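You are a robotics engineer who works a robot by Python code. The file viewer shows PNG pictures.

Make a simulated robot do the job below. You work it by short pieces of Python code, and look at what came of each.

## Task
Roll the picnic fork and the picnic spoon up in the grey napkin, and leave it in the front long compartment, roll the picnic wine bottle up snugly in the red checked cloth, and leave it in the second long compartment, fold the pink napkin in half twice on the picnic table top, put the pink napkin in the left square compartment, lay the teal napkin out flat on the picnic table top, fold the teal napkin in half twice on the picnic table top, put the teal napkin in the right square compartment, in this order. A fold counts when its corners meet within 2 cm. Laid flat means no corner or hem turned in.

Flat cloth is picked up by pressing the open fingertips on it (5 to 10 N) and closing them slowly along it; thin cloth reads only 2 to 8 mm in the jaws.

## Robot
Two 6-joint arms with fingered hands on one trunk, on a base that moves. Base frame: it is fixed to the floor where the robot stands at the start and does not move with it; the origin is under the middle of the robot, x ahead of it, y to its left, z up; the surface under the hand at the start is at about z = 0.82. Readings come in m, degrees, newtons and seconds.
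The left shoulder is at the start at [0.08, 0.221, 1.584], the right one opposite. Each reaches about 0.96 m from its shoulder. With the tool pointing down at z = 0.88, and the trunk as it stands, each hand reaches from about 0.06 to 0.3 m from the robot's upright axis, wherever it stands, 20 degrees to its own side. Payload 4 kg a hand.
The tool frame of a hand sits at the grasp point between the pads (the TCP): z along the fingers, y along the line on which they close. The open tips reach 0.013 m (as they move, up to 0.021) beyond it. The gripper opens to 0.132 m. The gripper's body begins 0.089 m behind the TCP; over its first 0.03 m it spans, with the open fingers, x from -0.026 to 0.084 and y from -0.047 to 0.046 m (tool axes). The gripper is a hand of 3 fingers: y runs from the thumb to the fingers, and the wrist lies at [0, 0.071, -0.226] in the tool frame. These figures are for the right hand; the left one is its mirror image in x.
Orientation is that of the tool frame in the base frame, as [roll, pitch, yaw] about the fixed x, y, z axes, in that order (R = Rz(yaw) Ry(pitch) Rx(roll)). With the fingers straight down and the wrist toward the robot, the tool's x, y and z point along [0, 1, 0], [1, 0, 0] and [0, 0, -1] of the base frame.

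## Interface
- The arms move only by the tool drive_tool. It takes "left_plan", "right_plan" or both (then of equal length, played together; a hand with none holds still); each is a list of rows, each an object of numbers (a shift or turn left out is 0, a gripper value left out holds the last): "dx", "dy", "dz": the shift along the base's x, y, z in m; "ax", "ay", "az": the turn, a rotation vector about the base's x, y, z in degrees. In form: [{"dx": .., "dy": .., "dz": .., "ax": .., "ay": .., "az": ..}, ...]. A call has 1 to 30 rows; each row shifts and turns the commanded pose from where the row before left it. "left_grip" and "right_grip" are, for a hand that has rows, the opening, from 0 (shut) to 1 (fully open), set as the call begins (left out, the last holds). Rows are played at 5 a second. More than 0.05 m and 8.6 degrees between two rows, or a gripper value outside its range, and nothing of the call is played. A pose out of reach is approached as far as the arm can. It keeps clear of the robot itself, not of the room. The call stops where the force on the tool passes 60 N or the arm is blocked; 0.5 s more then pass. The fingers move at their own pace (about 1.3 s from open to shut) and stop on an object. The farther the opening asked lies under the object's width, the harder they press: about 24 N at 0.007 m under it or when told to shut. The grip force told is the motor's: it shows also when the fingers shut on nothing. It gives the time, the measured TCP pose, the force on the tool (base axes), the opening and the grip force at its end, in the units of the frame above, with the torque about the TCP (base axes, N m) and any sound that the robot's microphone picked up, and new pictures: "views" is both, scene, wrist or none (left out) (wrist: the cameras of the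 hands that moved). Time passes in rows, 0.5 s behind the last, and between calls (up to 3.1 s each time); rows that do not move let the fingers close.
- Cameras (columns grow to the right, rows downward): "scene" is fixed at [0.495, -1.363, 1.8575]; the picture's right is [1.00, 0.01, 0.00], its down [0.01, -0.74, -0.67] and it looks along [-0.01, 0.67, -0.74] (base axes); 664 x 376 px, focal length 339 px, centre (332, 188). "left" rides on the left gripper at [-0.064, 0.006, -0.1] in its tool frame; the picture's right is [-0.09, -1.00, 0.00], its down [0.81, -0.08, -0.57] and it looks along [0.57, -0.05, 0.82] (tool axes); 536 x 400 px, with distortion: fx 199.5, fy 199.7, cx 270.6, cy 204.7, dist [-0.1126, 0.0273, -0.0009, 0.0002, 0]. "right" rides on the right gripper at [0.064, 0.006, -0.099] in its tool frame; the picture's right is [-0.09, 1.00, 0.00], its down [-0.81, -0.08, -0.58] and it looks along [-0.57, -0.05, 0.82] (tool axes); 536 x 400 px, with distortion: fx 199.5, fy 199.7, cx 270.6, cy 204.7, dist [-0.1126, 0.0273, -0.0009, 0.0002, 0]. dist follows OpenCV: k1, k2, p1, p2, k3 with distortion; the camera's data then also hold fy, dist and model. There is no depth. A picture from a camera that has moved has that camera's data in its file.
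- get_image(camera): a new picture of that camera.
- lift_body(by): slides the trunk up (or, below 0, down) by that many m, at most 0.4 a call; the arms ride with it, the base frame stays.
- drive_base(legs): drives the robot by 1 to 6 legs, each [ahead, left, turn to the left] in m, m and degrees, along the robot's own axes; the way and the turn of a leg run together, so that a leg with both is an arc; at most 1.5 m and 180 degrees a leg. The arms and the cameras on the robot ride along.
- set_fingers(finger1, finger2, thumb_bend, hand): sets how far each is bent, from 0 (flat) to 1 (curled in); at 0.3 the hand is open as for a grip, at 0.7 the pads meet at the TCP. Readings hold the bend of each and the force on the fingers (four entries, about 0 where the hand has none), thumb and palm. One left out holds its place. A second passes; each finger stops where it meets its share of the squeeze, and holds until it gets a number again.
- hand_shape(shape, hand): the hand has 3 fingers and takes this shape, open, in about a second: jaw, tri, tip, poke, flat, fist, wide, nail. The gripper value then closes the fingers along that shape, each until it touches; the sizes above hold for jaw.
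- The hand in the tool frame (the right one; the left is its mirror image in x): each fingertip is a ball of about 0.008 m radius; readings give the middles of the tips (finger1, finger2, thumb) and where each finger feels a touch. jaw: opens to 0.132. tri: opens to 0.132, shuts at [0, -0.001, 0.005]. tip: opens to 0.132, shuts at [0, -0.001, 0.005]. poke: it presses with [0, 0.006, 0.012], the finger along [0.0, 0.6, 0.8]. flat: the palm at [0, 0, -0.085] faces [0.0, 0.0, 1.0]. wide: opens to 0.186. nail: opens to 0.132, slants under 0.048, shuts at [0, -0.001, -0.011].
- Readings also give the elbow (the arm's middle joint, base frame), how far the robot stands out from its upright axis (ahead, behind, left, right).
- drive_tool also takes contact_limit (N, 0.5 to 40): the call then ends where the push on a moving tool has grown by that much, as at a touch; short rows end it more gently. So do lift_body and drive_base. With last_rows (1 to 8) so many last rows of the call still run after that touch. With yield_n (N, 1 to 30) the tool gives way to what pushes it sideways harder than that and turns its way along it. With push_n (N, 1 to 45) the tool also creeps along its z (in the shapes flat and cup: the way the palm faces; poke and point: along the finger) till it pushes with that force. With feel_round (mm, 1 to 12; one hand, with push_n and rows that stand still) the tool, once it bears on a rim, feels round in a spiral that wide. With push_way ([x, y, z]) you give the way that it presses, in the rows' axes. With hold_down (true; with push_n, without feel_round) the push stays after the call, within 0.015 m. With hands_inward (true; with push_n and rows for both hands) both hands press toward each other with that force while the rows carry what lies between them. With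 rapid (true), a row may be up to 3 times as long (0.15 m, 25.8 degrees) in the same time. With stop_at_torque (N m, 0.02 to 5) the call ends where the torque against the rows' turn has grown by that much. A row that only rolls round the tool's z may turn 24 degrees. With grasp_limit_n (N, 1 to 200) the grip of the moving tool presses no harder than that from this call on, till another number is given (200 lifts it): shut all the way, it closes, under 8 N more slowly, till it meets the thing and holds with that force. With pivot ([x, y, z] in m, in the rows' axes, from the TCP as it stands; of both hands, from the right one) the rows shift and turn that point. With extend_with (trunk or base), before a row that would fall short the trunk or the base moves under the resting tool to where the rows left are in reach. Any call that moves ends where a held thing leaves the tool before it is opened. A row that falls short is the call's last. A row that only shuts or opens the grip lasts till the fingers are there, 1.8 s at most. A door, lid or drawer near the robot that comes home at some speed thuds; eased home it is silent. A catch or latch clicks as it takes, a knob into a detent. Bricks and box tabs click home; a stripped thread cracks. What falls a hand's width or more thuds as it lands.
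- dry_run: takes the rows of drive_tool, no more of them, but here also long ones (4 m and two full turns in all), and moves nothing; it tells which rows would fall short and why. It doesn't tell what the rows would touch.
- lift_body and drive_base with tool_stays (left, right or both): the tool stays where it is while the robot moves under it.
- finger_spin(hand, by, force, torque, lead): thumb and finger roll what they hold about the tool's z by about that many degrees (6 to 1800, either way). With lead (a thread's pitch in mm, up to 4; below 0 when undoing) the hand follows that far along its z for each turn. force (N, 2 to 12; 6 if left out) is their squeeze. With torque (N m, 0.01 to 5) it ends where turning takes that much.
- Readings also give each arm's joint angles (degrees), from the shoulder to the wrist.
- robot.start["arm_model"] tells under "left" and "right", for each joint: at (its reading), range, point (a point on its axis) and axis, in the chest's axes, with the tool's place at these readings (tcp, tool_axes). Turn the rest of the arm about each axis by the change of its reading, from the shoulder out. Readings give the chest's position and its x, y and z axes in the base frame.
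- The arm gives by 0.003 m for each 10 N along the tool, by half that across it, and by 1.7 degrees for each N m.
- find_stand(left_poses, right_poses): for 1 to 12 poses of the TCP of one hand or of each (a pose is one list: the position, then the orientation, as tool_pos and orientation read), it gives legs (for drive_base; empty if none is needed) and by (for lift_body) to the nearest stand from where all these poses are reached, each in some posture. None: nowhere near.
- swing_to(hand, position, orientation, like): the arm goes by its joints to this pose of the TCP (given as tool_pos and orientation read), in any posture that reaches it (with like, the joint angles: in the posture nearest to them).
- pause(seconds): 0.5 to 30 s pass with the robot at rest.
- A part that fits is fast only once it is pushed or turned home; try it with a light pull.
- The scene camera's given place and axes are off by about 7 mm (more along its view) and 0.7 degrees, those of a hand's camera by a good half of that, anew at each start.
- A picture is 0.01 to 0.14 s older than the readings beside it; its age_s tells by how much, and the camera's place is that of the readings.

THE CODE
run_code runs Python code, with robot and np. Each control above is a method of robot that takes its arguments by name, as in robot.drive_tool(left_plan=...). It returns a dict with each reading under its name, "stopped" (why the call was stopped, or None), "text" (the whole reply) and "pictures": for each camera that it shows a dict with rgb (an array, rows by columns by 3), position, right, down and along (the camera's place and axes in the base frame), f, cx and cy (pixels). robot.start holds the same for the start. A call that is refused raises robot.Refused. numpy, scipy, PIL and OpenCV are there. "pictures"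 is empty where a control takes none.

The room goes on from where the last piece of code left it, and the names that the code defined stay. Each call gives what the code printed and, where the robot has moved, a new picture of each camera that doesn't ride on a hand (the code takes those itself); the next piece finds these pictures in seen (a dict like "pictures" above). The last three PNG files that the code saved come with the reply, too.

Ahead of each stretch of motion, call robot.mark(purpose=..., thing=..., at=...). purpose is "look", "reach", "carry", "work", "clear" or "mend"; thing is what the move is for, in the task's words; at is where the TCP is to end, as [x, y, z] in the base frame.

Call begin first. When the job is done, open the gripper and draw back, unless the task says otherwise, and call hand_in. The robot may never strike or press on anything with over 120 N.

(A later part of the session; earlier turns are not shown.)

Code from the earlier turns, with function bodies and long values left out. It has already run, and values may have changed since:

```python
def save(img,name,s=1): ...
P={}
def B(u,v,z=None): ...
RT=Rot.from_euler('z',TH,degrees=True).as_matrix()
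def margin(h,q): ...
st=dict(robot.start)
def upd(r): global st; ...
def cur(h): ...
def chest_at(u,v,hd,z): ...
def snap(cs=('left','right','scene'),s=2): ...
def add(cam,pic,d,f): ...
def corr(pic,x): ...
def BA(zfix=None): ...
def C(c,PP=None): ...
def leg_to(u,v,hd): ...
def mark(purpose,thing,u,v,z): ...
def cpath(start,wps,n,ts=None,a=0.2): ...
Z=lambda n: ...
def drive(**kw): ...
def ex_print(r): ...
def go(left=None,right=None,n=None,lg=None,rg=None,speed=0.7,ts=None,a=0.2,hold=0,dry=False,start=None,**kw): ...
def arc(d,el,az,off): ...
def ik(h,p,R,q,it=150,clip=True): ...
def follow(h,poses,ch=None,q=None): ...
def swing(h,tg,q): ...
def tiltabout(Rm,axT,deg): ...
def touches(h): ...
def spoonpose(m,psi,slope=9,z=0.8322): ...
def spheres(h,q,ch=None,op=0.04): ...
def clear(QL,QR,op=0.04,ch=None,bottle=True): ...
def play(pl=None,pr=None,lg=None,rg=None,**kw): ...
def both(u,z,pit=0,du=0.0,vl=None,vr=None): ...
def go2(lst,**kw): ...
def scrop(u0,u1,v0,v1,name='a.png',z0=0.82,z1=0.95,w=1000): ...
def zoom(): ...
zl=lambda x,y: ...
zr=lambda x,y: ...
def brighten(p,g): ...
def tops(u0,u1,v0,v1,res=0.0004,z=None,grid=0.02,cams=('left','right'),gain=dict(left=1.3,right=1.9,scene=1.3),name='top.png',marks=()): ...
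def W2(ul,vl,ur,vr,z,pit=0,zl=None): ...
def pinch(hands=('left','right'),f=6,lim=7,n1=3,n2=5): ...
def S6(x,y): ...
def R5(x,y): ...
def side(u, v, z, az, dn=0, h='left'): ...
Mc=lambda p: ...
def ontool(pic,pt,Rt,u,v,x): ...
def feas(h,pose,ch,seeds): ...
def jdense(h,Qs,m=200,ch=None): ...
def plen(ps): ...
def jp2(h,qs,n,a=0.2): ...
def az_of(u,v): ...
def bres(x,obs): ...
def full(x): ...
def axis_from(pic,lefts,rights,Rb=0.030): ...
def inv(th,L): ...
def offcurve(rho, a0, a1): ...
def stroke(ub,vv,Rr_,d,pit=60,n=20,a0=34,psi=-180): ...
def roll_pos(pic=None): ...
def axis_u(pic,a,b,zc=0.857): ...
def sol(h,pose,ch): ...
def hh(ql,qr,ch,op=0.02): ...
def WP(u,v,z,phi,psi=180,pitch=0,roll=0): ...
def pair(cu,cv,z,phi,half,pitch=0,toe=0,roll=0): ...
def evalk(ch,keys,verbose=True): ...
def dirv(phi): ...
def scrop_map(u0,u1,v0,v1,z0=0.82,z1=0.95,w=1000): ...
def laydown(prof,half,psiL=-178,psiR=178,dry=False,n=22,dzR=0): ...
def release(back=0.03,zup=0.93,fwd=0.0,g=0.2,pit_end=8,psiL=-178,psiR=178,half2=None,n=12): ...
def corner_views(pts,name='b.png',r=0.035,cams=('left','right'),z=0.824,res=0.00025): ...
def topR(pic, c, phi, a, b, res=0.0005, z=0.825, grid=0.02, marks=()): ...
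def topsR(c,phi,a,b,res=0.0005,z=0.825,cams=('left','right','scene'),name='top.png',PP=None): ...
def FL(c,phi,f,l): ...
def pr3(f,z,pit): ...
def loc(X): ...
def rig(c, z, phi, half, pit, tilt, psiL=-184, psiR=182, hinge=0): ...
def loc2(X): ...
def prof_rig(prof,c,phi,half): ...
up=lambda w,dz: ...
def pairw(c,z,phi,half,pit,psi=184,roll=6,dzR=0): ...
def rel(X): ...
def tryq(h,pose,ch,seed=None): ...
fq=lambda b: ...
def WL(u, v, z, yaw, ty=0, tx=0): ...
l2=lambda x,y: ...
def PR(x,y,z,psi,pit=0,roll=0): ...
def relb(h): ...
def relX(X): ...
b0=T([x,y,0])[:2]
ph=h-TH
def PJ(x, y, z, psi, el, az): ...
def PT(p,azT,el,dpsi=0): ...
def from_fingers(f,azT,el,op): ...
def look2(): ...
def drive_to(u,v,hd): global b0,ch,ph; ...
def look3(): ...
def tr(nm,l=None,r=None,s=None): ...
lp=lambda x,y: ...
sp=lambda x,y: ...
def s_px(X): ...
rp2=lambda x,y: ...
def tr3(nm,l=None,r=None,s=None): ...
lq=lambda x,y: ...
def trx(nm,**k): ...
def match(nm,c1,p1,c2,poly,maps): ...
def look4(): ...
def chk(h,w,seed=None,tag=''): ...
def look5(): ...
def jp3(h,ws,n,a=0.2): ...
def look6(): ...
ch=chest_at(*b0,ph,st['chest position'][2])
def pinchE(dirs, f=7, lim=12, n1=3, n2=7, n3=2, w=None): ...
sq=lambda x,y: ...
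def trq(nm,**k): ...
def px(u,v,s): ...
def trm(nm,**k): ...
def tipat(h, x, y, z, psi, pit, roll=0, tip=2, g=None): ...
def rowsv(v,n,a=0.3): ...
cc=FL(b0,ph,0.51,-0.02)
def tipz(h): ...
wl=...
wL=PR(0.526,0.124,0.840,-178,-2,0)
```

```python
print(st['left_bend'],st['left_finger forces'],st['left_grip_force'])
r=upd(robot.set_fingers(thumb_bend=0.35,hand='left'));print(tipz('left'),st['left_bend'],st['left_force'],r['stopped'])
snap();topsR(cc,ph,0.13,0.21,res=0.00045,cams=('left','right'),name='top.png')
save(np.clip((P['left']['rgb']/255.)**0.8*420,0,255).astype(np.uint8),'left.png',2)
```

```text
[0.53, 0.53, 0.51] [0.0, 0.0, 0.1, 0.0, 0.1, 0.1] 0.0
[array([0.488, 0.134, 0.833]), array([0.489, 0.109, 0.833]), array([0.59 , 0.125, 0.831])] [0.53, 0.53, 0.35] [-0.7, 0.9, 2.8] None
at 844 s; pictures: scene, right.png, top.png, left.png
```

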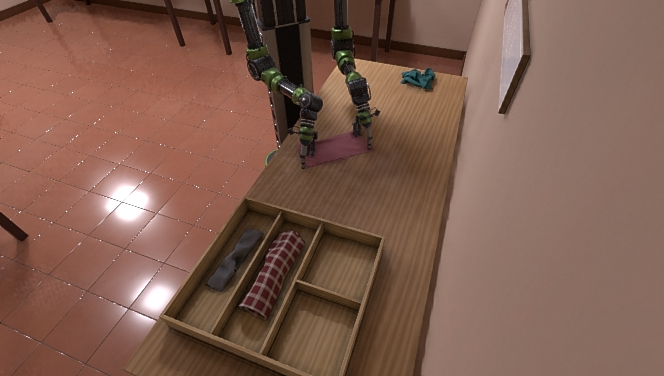

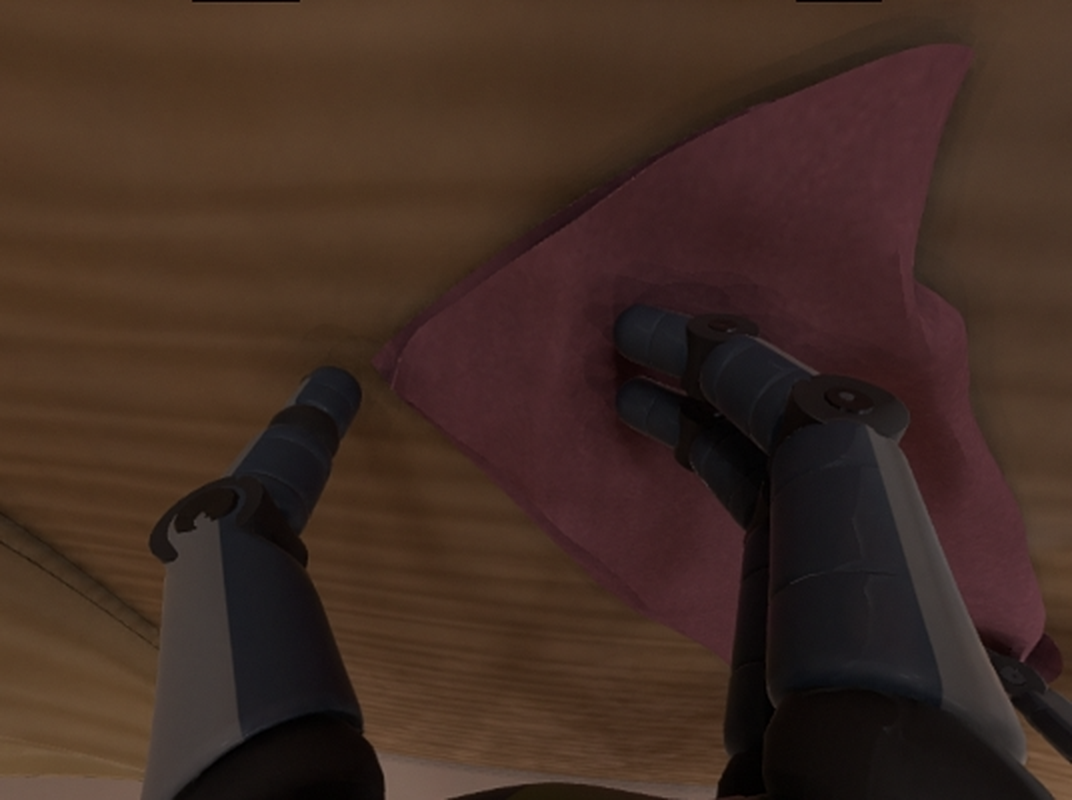

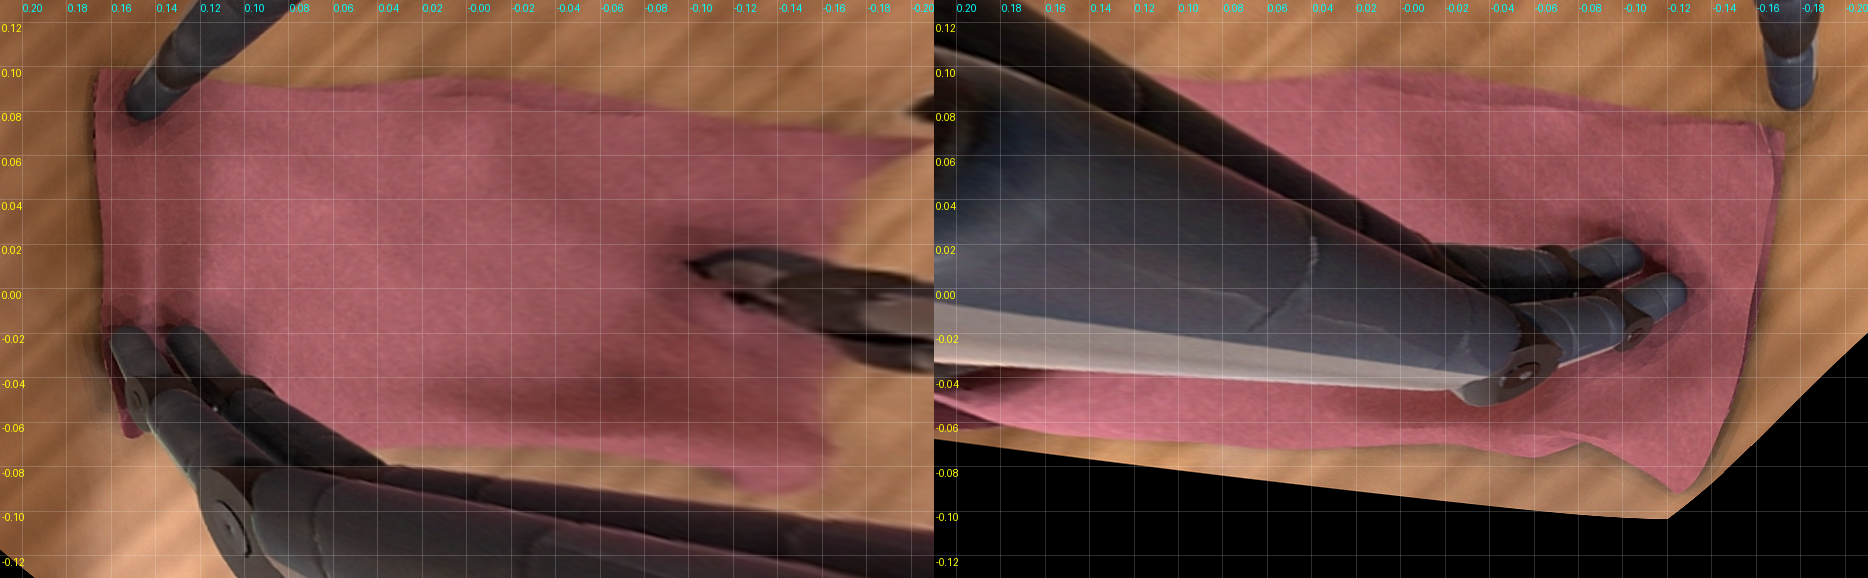

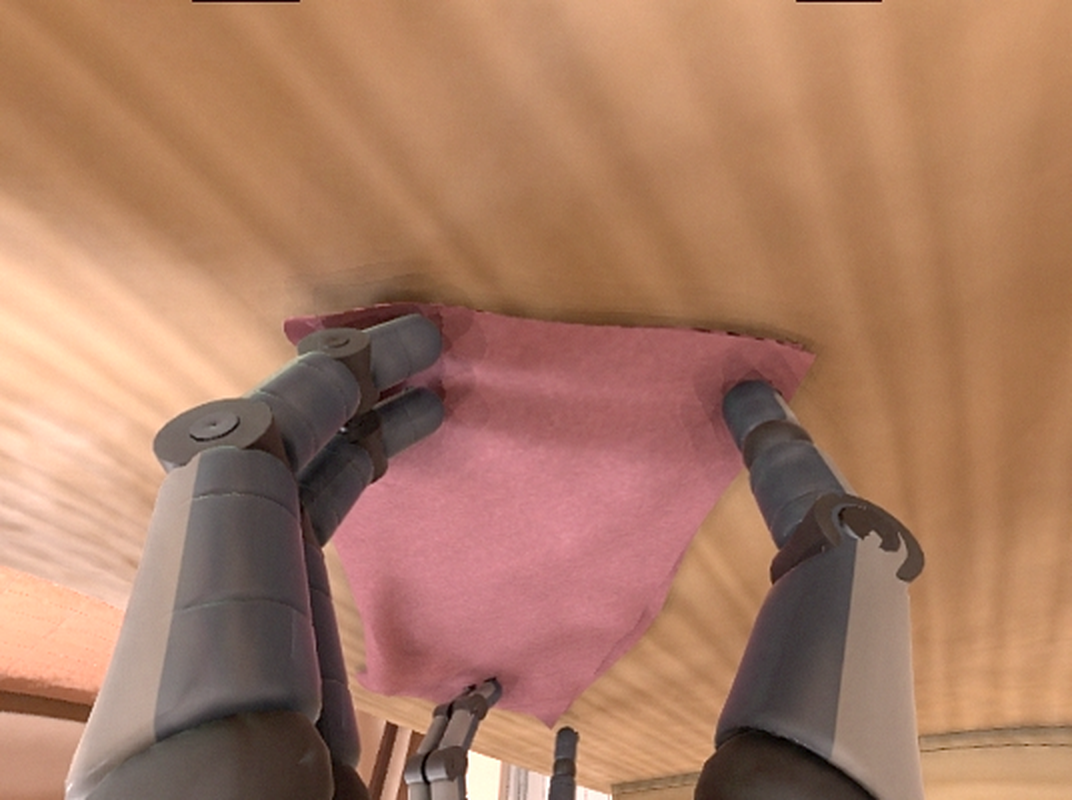

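```python
Cs=FL(b0,ph,0.5135,-0.0155);print(Cs)
for cz in(1.45,1.40,1.35):
    bb=Cs-0.49*dirv(40);ch_=chest_at(*bb,40,cz);print('chest',cz,bb)
    for x,z,pit in((0.35,0.838,-4),(0.37,0.90,0),(0.45,0.98,0),(0.55,0.96,-5),(0.62,0.86,-15),(0.66,0.86,-15),(0.67,0.87,-5)):
        wl,wr=pairw(FL(bb,40,x,0),z,40,0.055,pit)
        q,e=tryq('right',wr,ch_,[-30,-10,100,-30,-60,-130]);print('  ',x,z,pit,q.round(),round(e,4),round(margin('right',q),1))
```

```text
[ 0.509 -0.015]
chest 1.45 [ 0.134 -0.33 ]
   0.35 0.838 -4 [ -32.  -20.  113.  -14.  -59. -146.] 0.0 25.9
   0.37 0.9 0 [ -32.  -19.  122.  -15.  -65. -148.] 0.0 23.8
   0.45 0.98 0 [ -25.   -4.  123.   -9.  -79. -159.] 0.0 13.3
   0.55 0.96 -5 [ -18.   11.  102.   -3.  -77. -164.] 0.0 7.7
   0.62 0.86 -15 [ -14.   27.   62.    2.  -63. -168.] 0.0 3.6
   0.66 0.86 -15 [ -13.   36.   48.    3.  -58. -170.] 0.0 2.2
   0.67 0.87 -5 [ -14.   29.   60.   -1.  -54. -168.] 0.0 4.5
chest 1.4 [ 0.134 -0.33 ]
   0.35 0.838 -4 [ -32.  -19.  121.  -13.  -67. -148.] 0.0 23.7
   0.37 0.9 0 [ -32.  -17.  129.  -14.  -74. -151.] 0.0 18.0
   0.45 0.98 0 [ -25.   -1.  128.   -9.  -88. -160.] 0.0 11.9
   0.55 0.96 -5 [ -18.   14.  107.   -3.  -85. -165.] 0.0 7.3
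   0.62 0.86 -15 [ -14.   27.   71.    2.  -72. -168.] 0.0 3.9
   0.66 0.86 -15 [ -13.   34.   59.    2.  -67. -169.] 0.0 2.6
   0.67 0.87 -5 [ -14.   28.   70.   -1.  -62. -168.] 0.0001 4.3
chest 1.35 [ 0.134 -0.33 ]
   0.35 0.838 -4 [ -32.  -18.  128.  -12.  -76. -150.] 0.0 18.6
   0.37 0.9 0 [ -32.  -14.  135.  -14.  -83. -153.] 0.0 11.6
   0.45 0.98 0 [ -25.    4.  132.   -9.  -97. -162.] 0.0 10.5
   0.55 0.96 -5 [ -18.   18.  111.   -3.  -93. -165.] 0.0 6.9
   0.62 0.86 -15 [ -14.   28.   78.    2.  -80. -168.] 0.0 4.1
   0.66 0.86 -15 [ -13.   34.   67.    2.  -75. -169.] 0.0 3.0
   0.67 0.87 -5 [ -14.   29.   77.   -1.  -70. -168.] 0.0 4.2
at 844 s; pictures: none, as the robot has not moved
```

```python
robot.mark(purpose='clear',thing='pink napkin',at=[round(float(x),3) for x in B(*FL(b0,ph,0.42,0.06),0.96)])
wl,wr=pairw(FL(b0,ph,0.42,0),0.96,ph,0.062,4)
go([up(cur('left'),0.04),wl],[up(cur('right'),0.04),wr],n=12,ts=[0,1,4],a=0.25)
snap();topsR(cc,ph,0.13,0.21,res=0.00045,cams=('left','right'),name='top.png')
bb=Cs-0.49*dirv(40)
robot.mark(purpose='reach',thing='pink napkin',at=[round(float(x),3) for x in B(*FL(bb,40,0.42,0.06),0.96)])
drive_to(*bb,40);print(b0,ph)
snap();c2=FL(b0,ph,0.49,0);topsR(c2,ph,0.21,0.13,res=0.00045,cams=('left','right'),name='b.png')
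```

```text
STOPPED stopped in row 4 (left hand): the held thing left the tool; the commanded pose is now the measured one
stopped in row 4 (left hand): the held thing left the tool; the commanded pose is now the measured one
[ 0.126 -0.323] 38.9
at 849 s; pictures: scene, left.png, right.png, b.png
```

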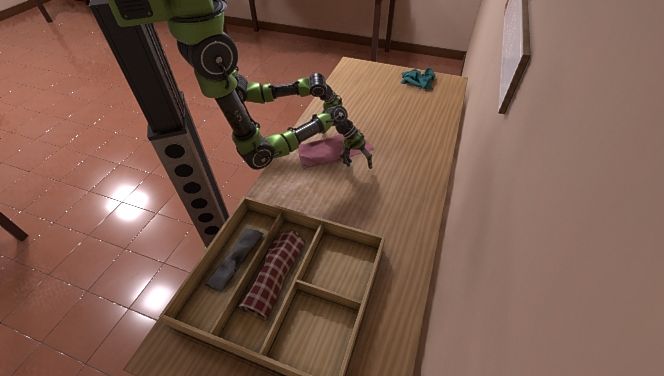

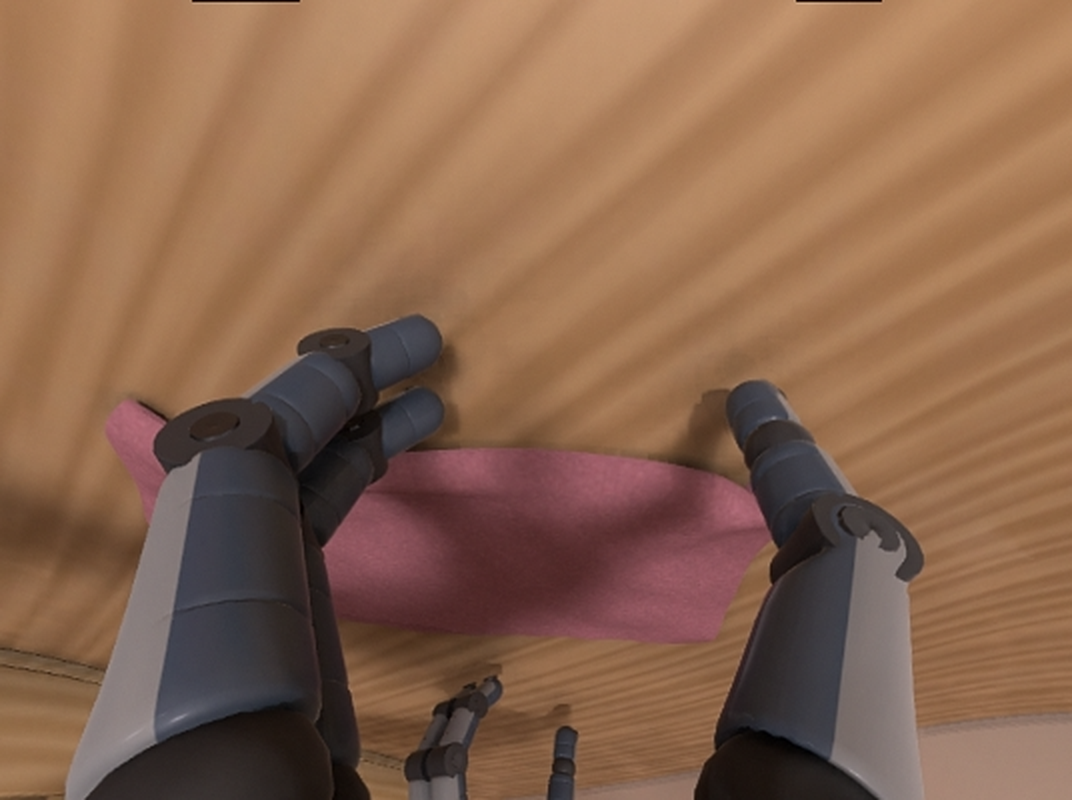

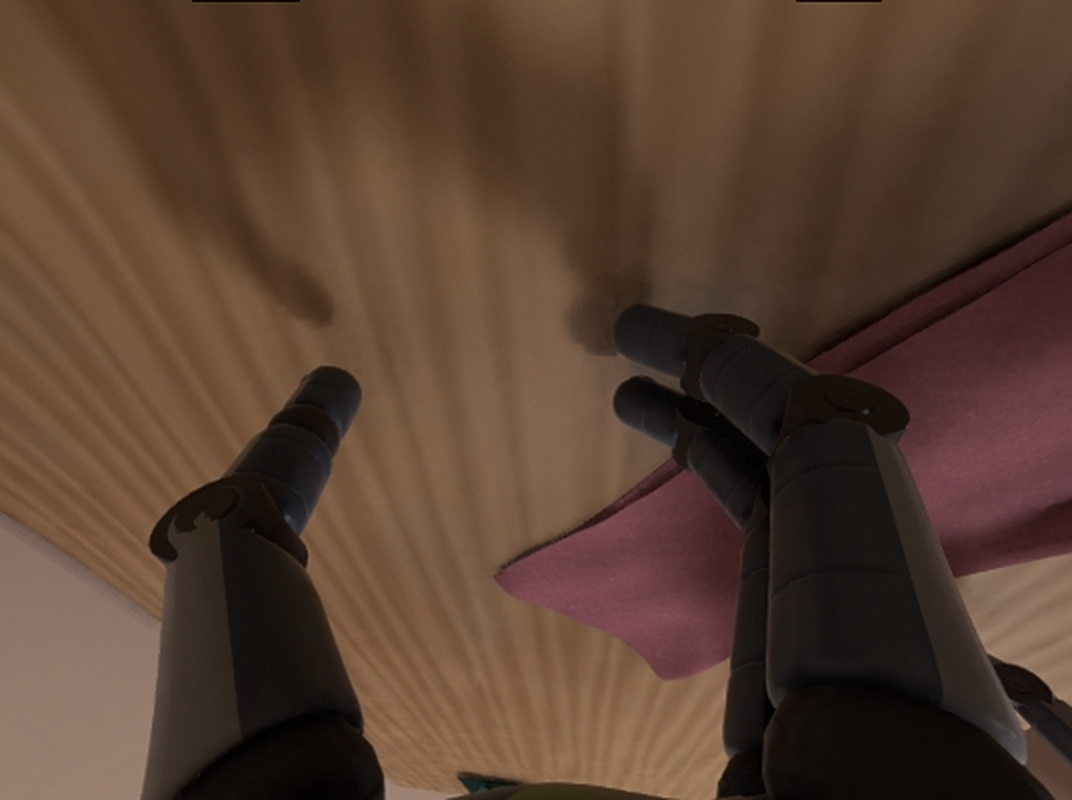

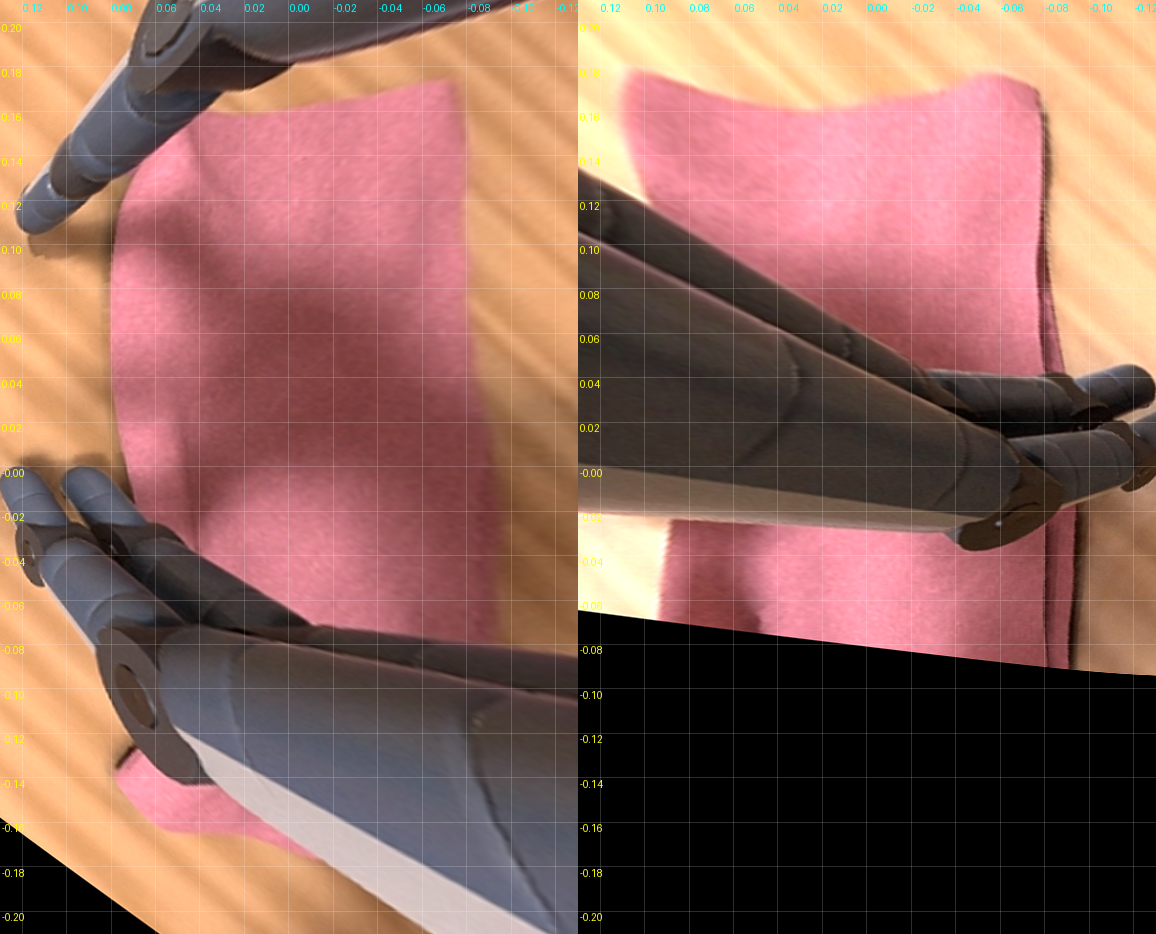

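```python
print(relb('left'),relb('right'),tipz('left'),tipz('right'))
_ex=ex_print
def ex_print(r):
    _ex(r)
    if r['stopped']:raise RuntimeError('stopped: '+r['stopped'])
wl,wr=pairw(FL(b0,ph,0.40,0),0.95,ph,0.062,4)
robot.mark(purpose='reach',thing='pink napkin',at=[round(float(x),3) for x in wl[0]])
go([up(cur('left'),0.04),wl],[up(cur('right'),0.04),wr],n=12,ts=[0,1,4],a=0.25,lg=0.33,rg=0.33)
snap();topsR(c2,ph,0.21,0.13,res=0.00045,cams=('left','right'),name='b.png')
```

```text
[0.525 0.12  0.849] [ 0.536 -0.156  0.85 ] [array([0.488, 0.131, 0.846]), array([0.489, 0.106, 0.846]), array([0.592, 0.121, 0.843])] [array([ 0.507, -0.147,  0.842]), array([ 0.522, -0.129,  0.843]), array([ 0.586, -0.198,  0.851])]
at 852 s; pictures: scene, left.png, right.png, b.png
```

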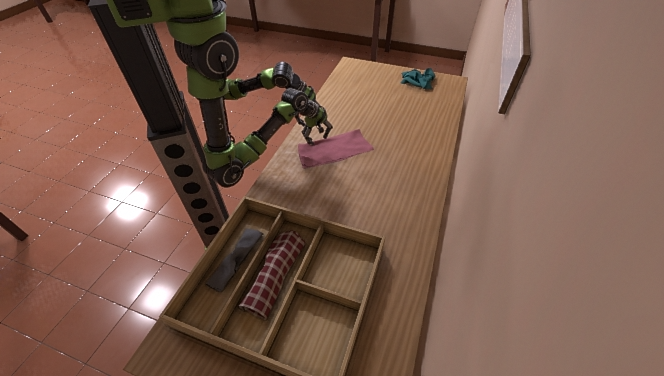

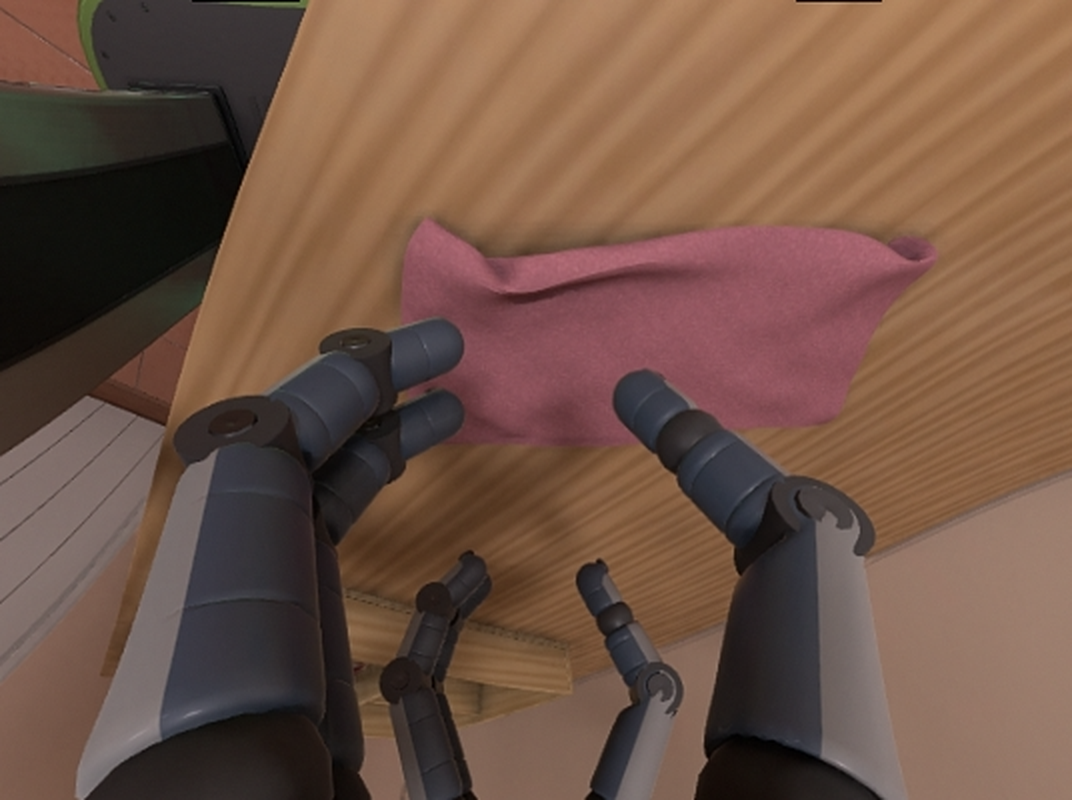

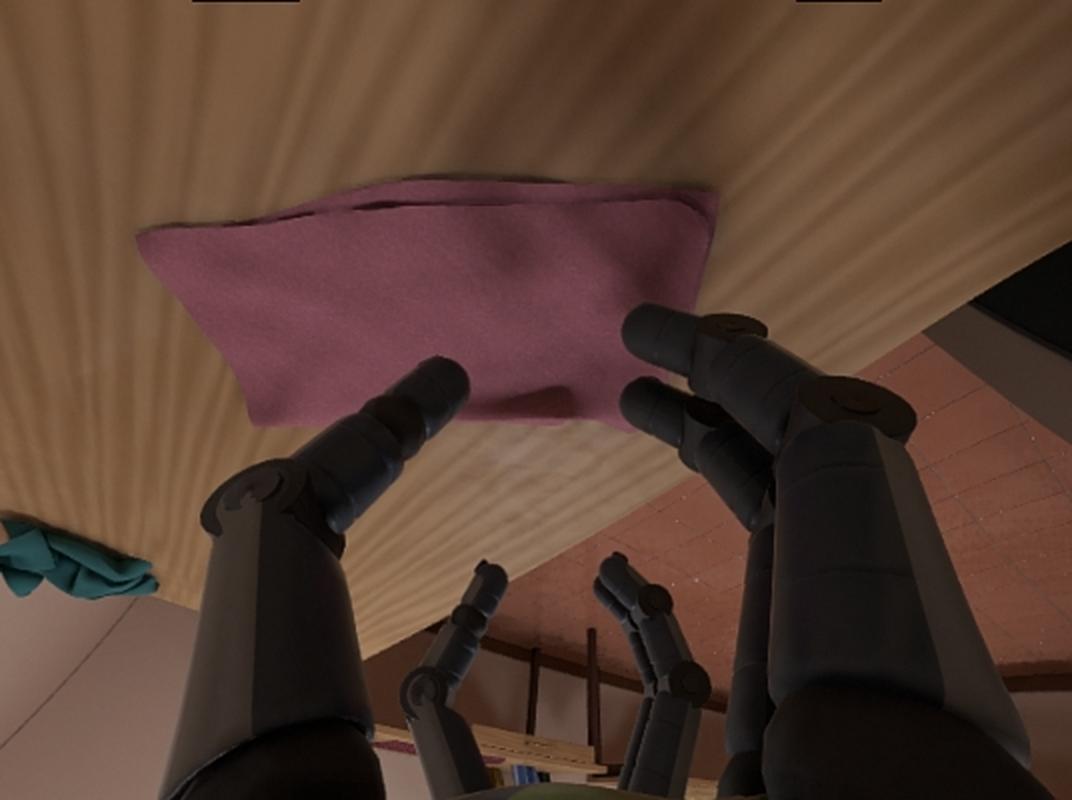

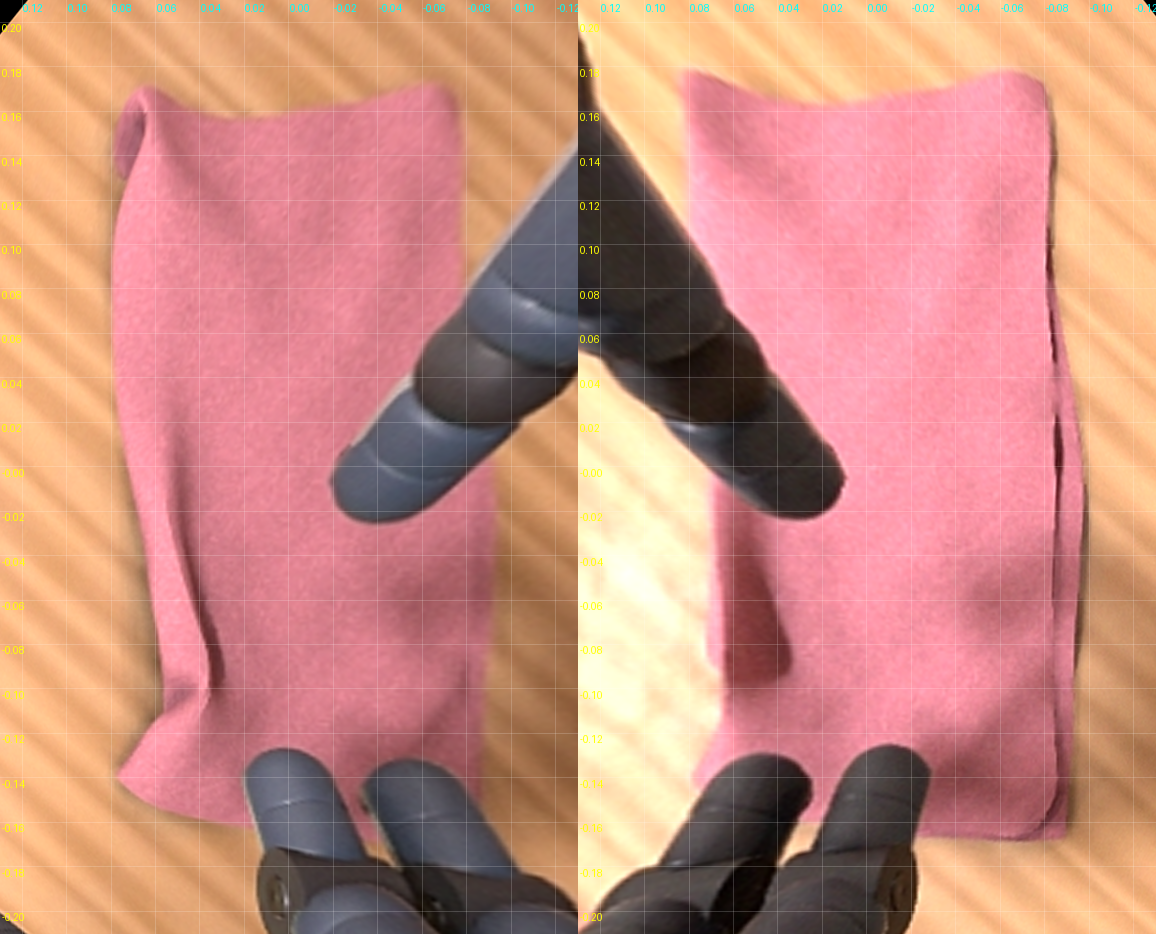

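```python
wL=PR(0.345,0.046,0.840,-184,-2,-6);wR=PR(0.336,-0.061,0.840,184,-2,6)
evalk(ch,[(wL,wR)])
robot.mark(purpose='reach',thing='pink napkin',at=[round(float(x),3) for x in wL[0]])
go([up(wL,0.03),wL],[up(wR,0.03),wR],n=9,a=0.3,lg=0.235,rg=0.235)
drive(left_plan=Z(3),right_plan=Z(3),push_n=6)
print(tipz('left'),tipz('right'),st['left_force'],st['right_force'],st['left_touch'],st['right_touch'])
snap()
def look7(g=1):
    save(np.clip((P['left']['rgb'][100:330,130:430]/255.)**0.8*420*g,0,255).astype(np.uint8),'left.png',3.6)
    save(np.clip((P['right']['rgb'][100:330,110:410]/255.)**0.8*480*g,0,255).astype(np.uint8),'right.png',3.6)
look7()
```

```text
[-36, -20, 113, -18, -58, -141] [-34, -23, 115, -17, -57, -143] hh 0.036
[array([0.321, 0.057, 0.83 ]), array([0.32 , 0.034, 0.832]), array([0.368, 0.042, 0.832])] [array([ 0.309, -0.075,  0.828]), array([ 0.306, -0.051,  0.832]), array([ 0.355, -0.059,  0.83 ])] [-0.6, 0.5, 5.5] [0.8, -0.3, 2.7] [None, None, [0.0043, -0.0446, 0.0142]] [[0.0157, 0.0229, 0.0147], None, [0.005, -0.0269, 0.0156]]
at 856 s; pictures: scene, left.png, right.png
```

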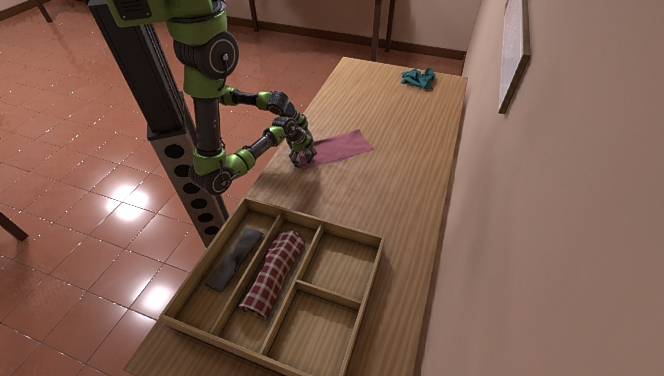

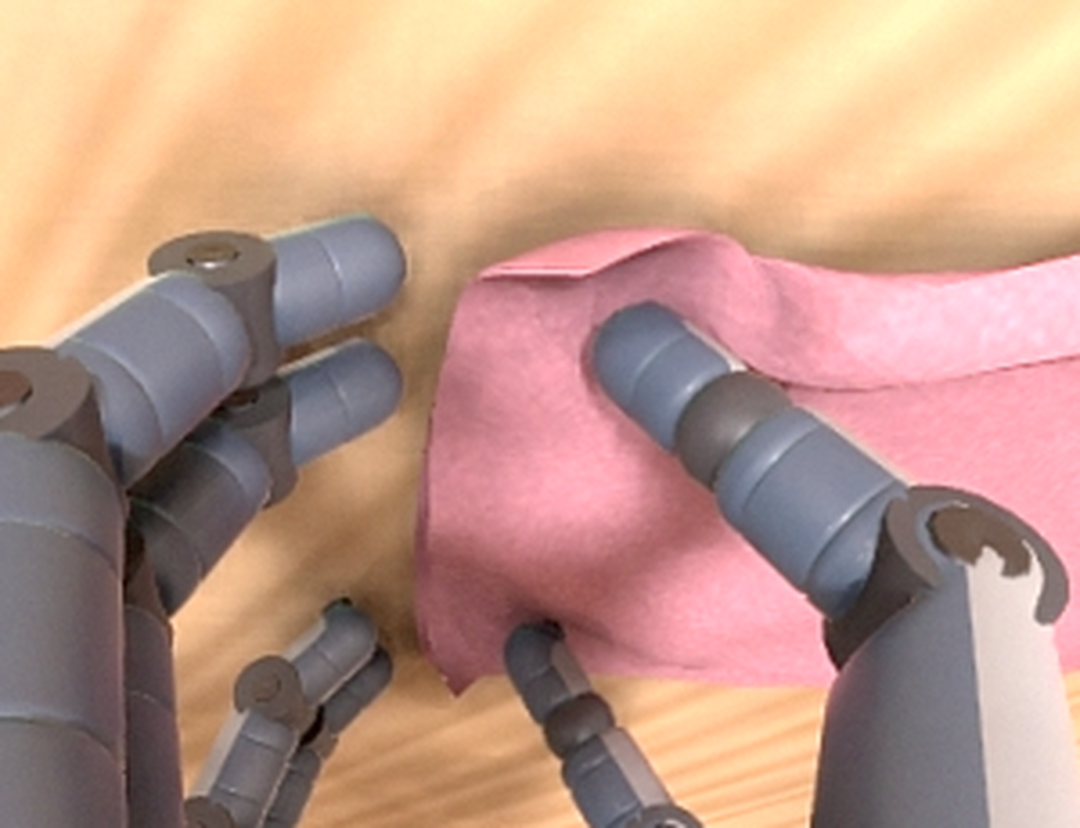

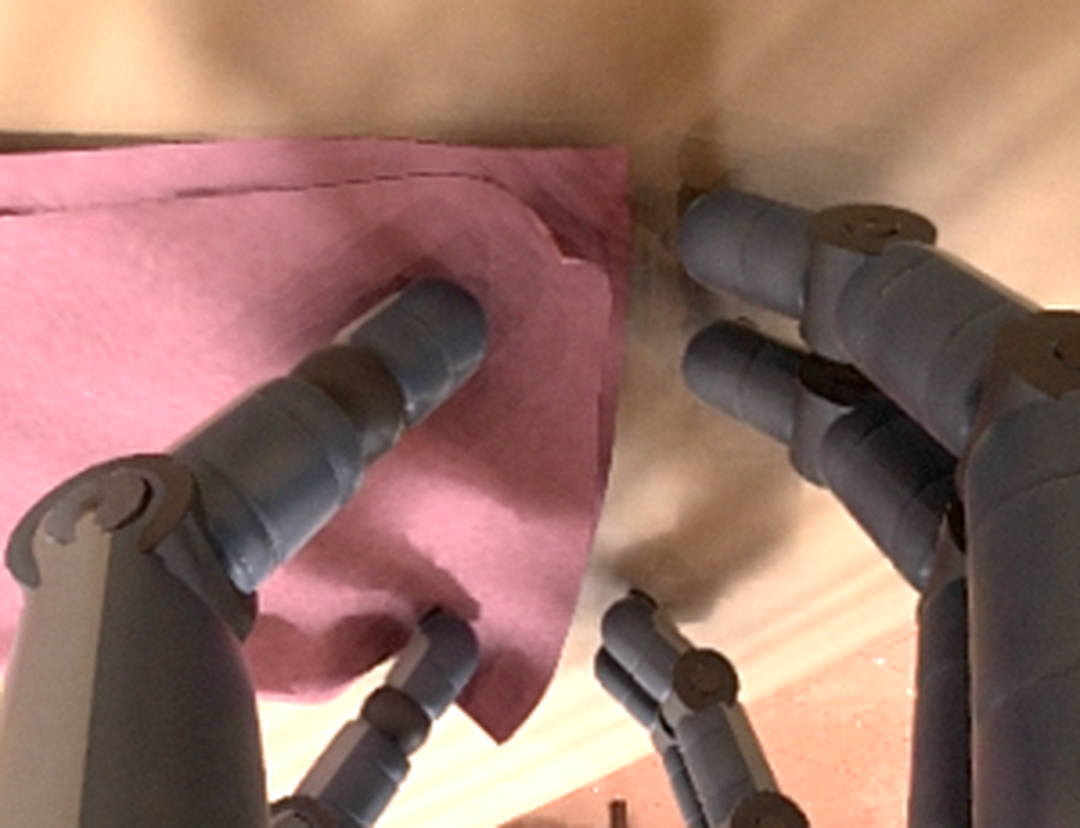

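```python
D=RT@np.r_[dirv(ph),0]
robot.mark(purpose='work',thing='pink napkin',at=[round(float(x),3) for x in cur('left')[0]+0.0155*D])
pinchE(dict(left=0.0155*D,right=0.0155*D),f=7,lim=10,n1=2,w=[2,1.3,1,1,1],n3=3)
print(tipz('left'),tipz('right'))
snap();look7()
```

```text
pressed [(array([0.344, 0.044, 0.836]), 7.9, [False, False, True]), (array([ 0.331, -0.062,  0.836]), 5.8, [False, False, True])]
shut [(array([0.359, 0.043, 0.836]), 0.0001, 10.1), (array([ 0.345, -0.062,  0.835]), 0.0002, 0.1)]
[array([0.349, 0.055, 0.829]), array([0.353, 0.032, 0.831]), array([0.366, 0.043, 0.831])] [array([ 0.338, -0.074,  0.829]), array([ 0.339, -0.049,  0.83 ]), array([ 0.355, -0.061,  0.831])]
at 859 s; pictures: scene, left.png, right.png
```

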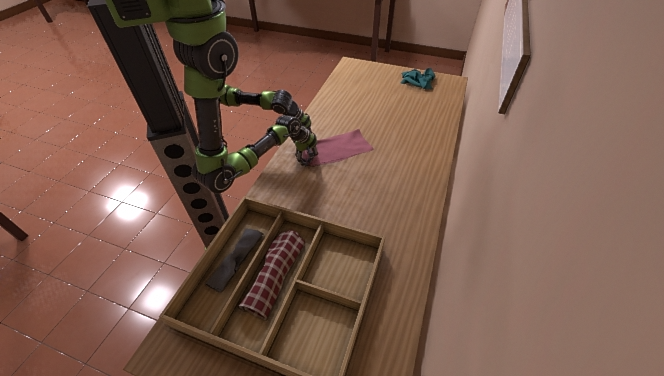

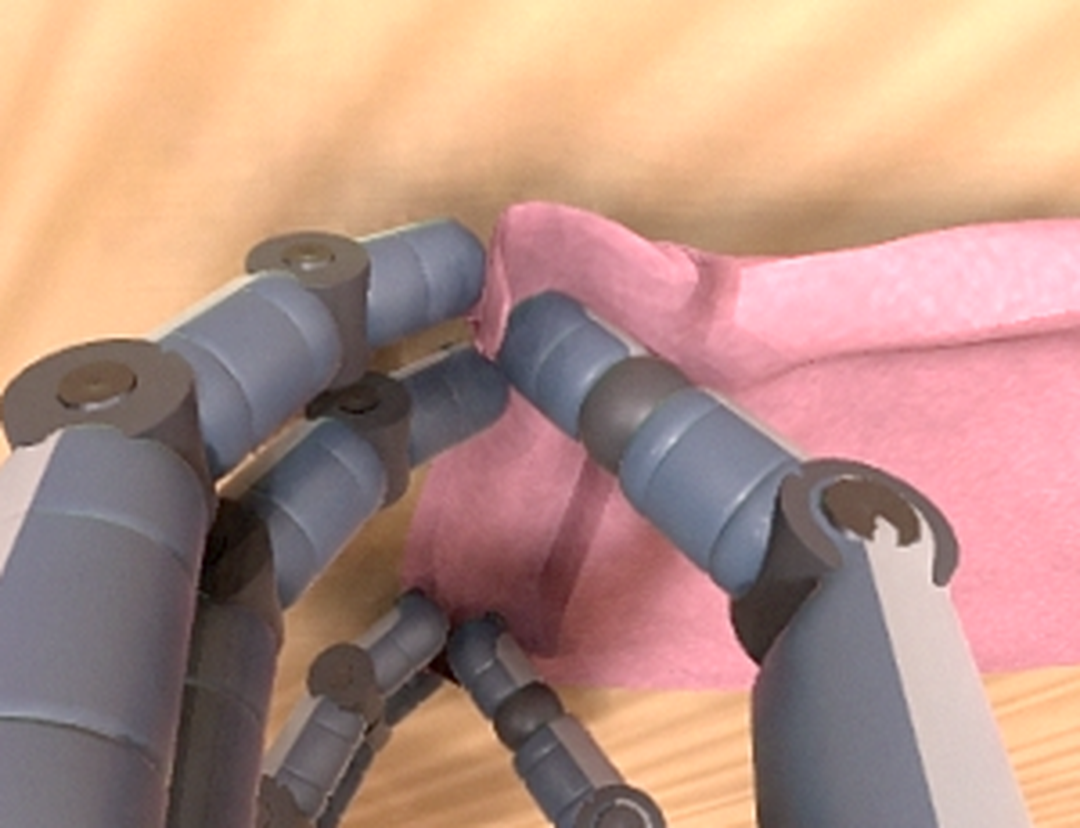

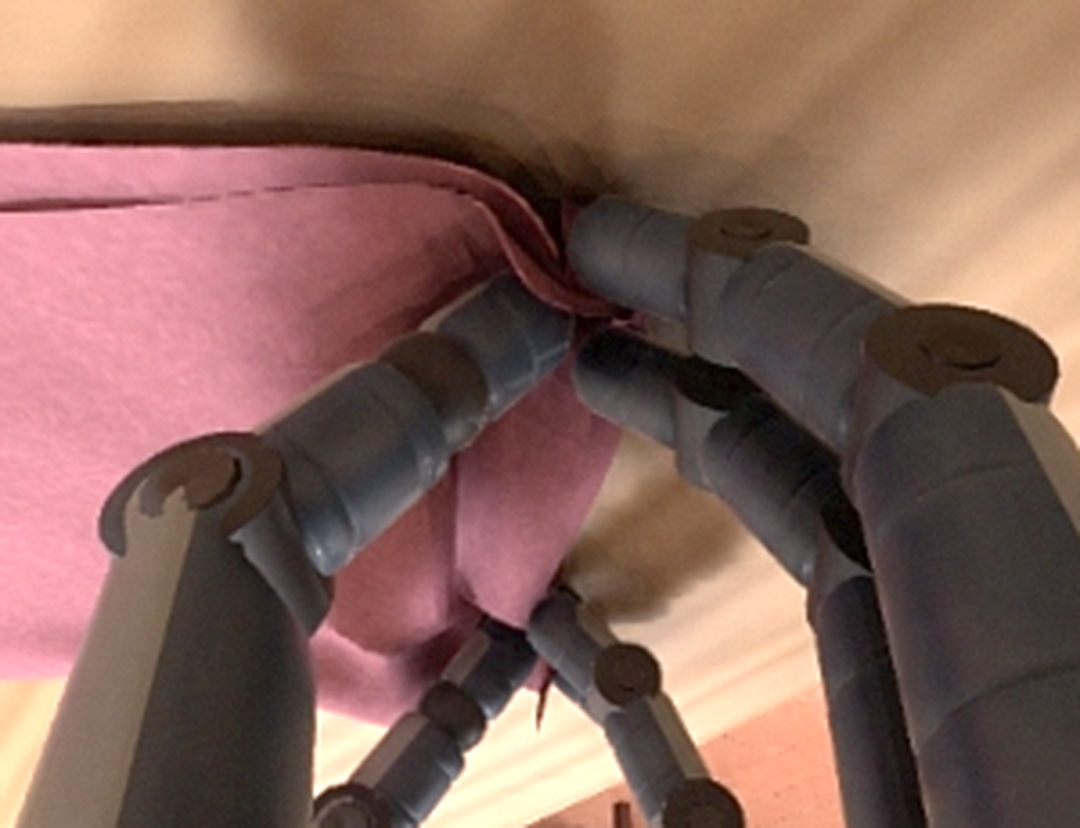

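```python
wl=[PR(0.360,0.043,0.85,-184,-2,-6),PR(0.375,0.044,0.89,-184,0,-6)];wr=[PR(0.346,-0.062,0.85,184,-2,6),PR(0.362,-0.062,0.89,184,0,6)]
robot.mark(purpose='work',thing='pink napkin',at=[round(float(x),3) for x in wl[-1][0]])
go(wl,wr,n=7,a=0.3,lg=0,rg=0)
print(relb('left'),relb('right'),st['left_grip_force'],st['right_grip_force'],st['left_force'],st['right_force'])
snap();look7()
g=P['scene']['rgb'][115:175,285:382].astype(float);save(np.clip((g-10)*2.2,0,255).astype(np.uint8),'a.png',11)
```

```text
[0.375 0.045 0.887] [ 0.363 -0.062  0.888] 4.5 4.1 [0.4, 0.3, 0.1] [-0.5, 0.1, 0.1]
at 862 s; pictures: scene, left.png, right.png, a.png
```

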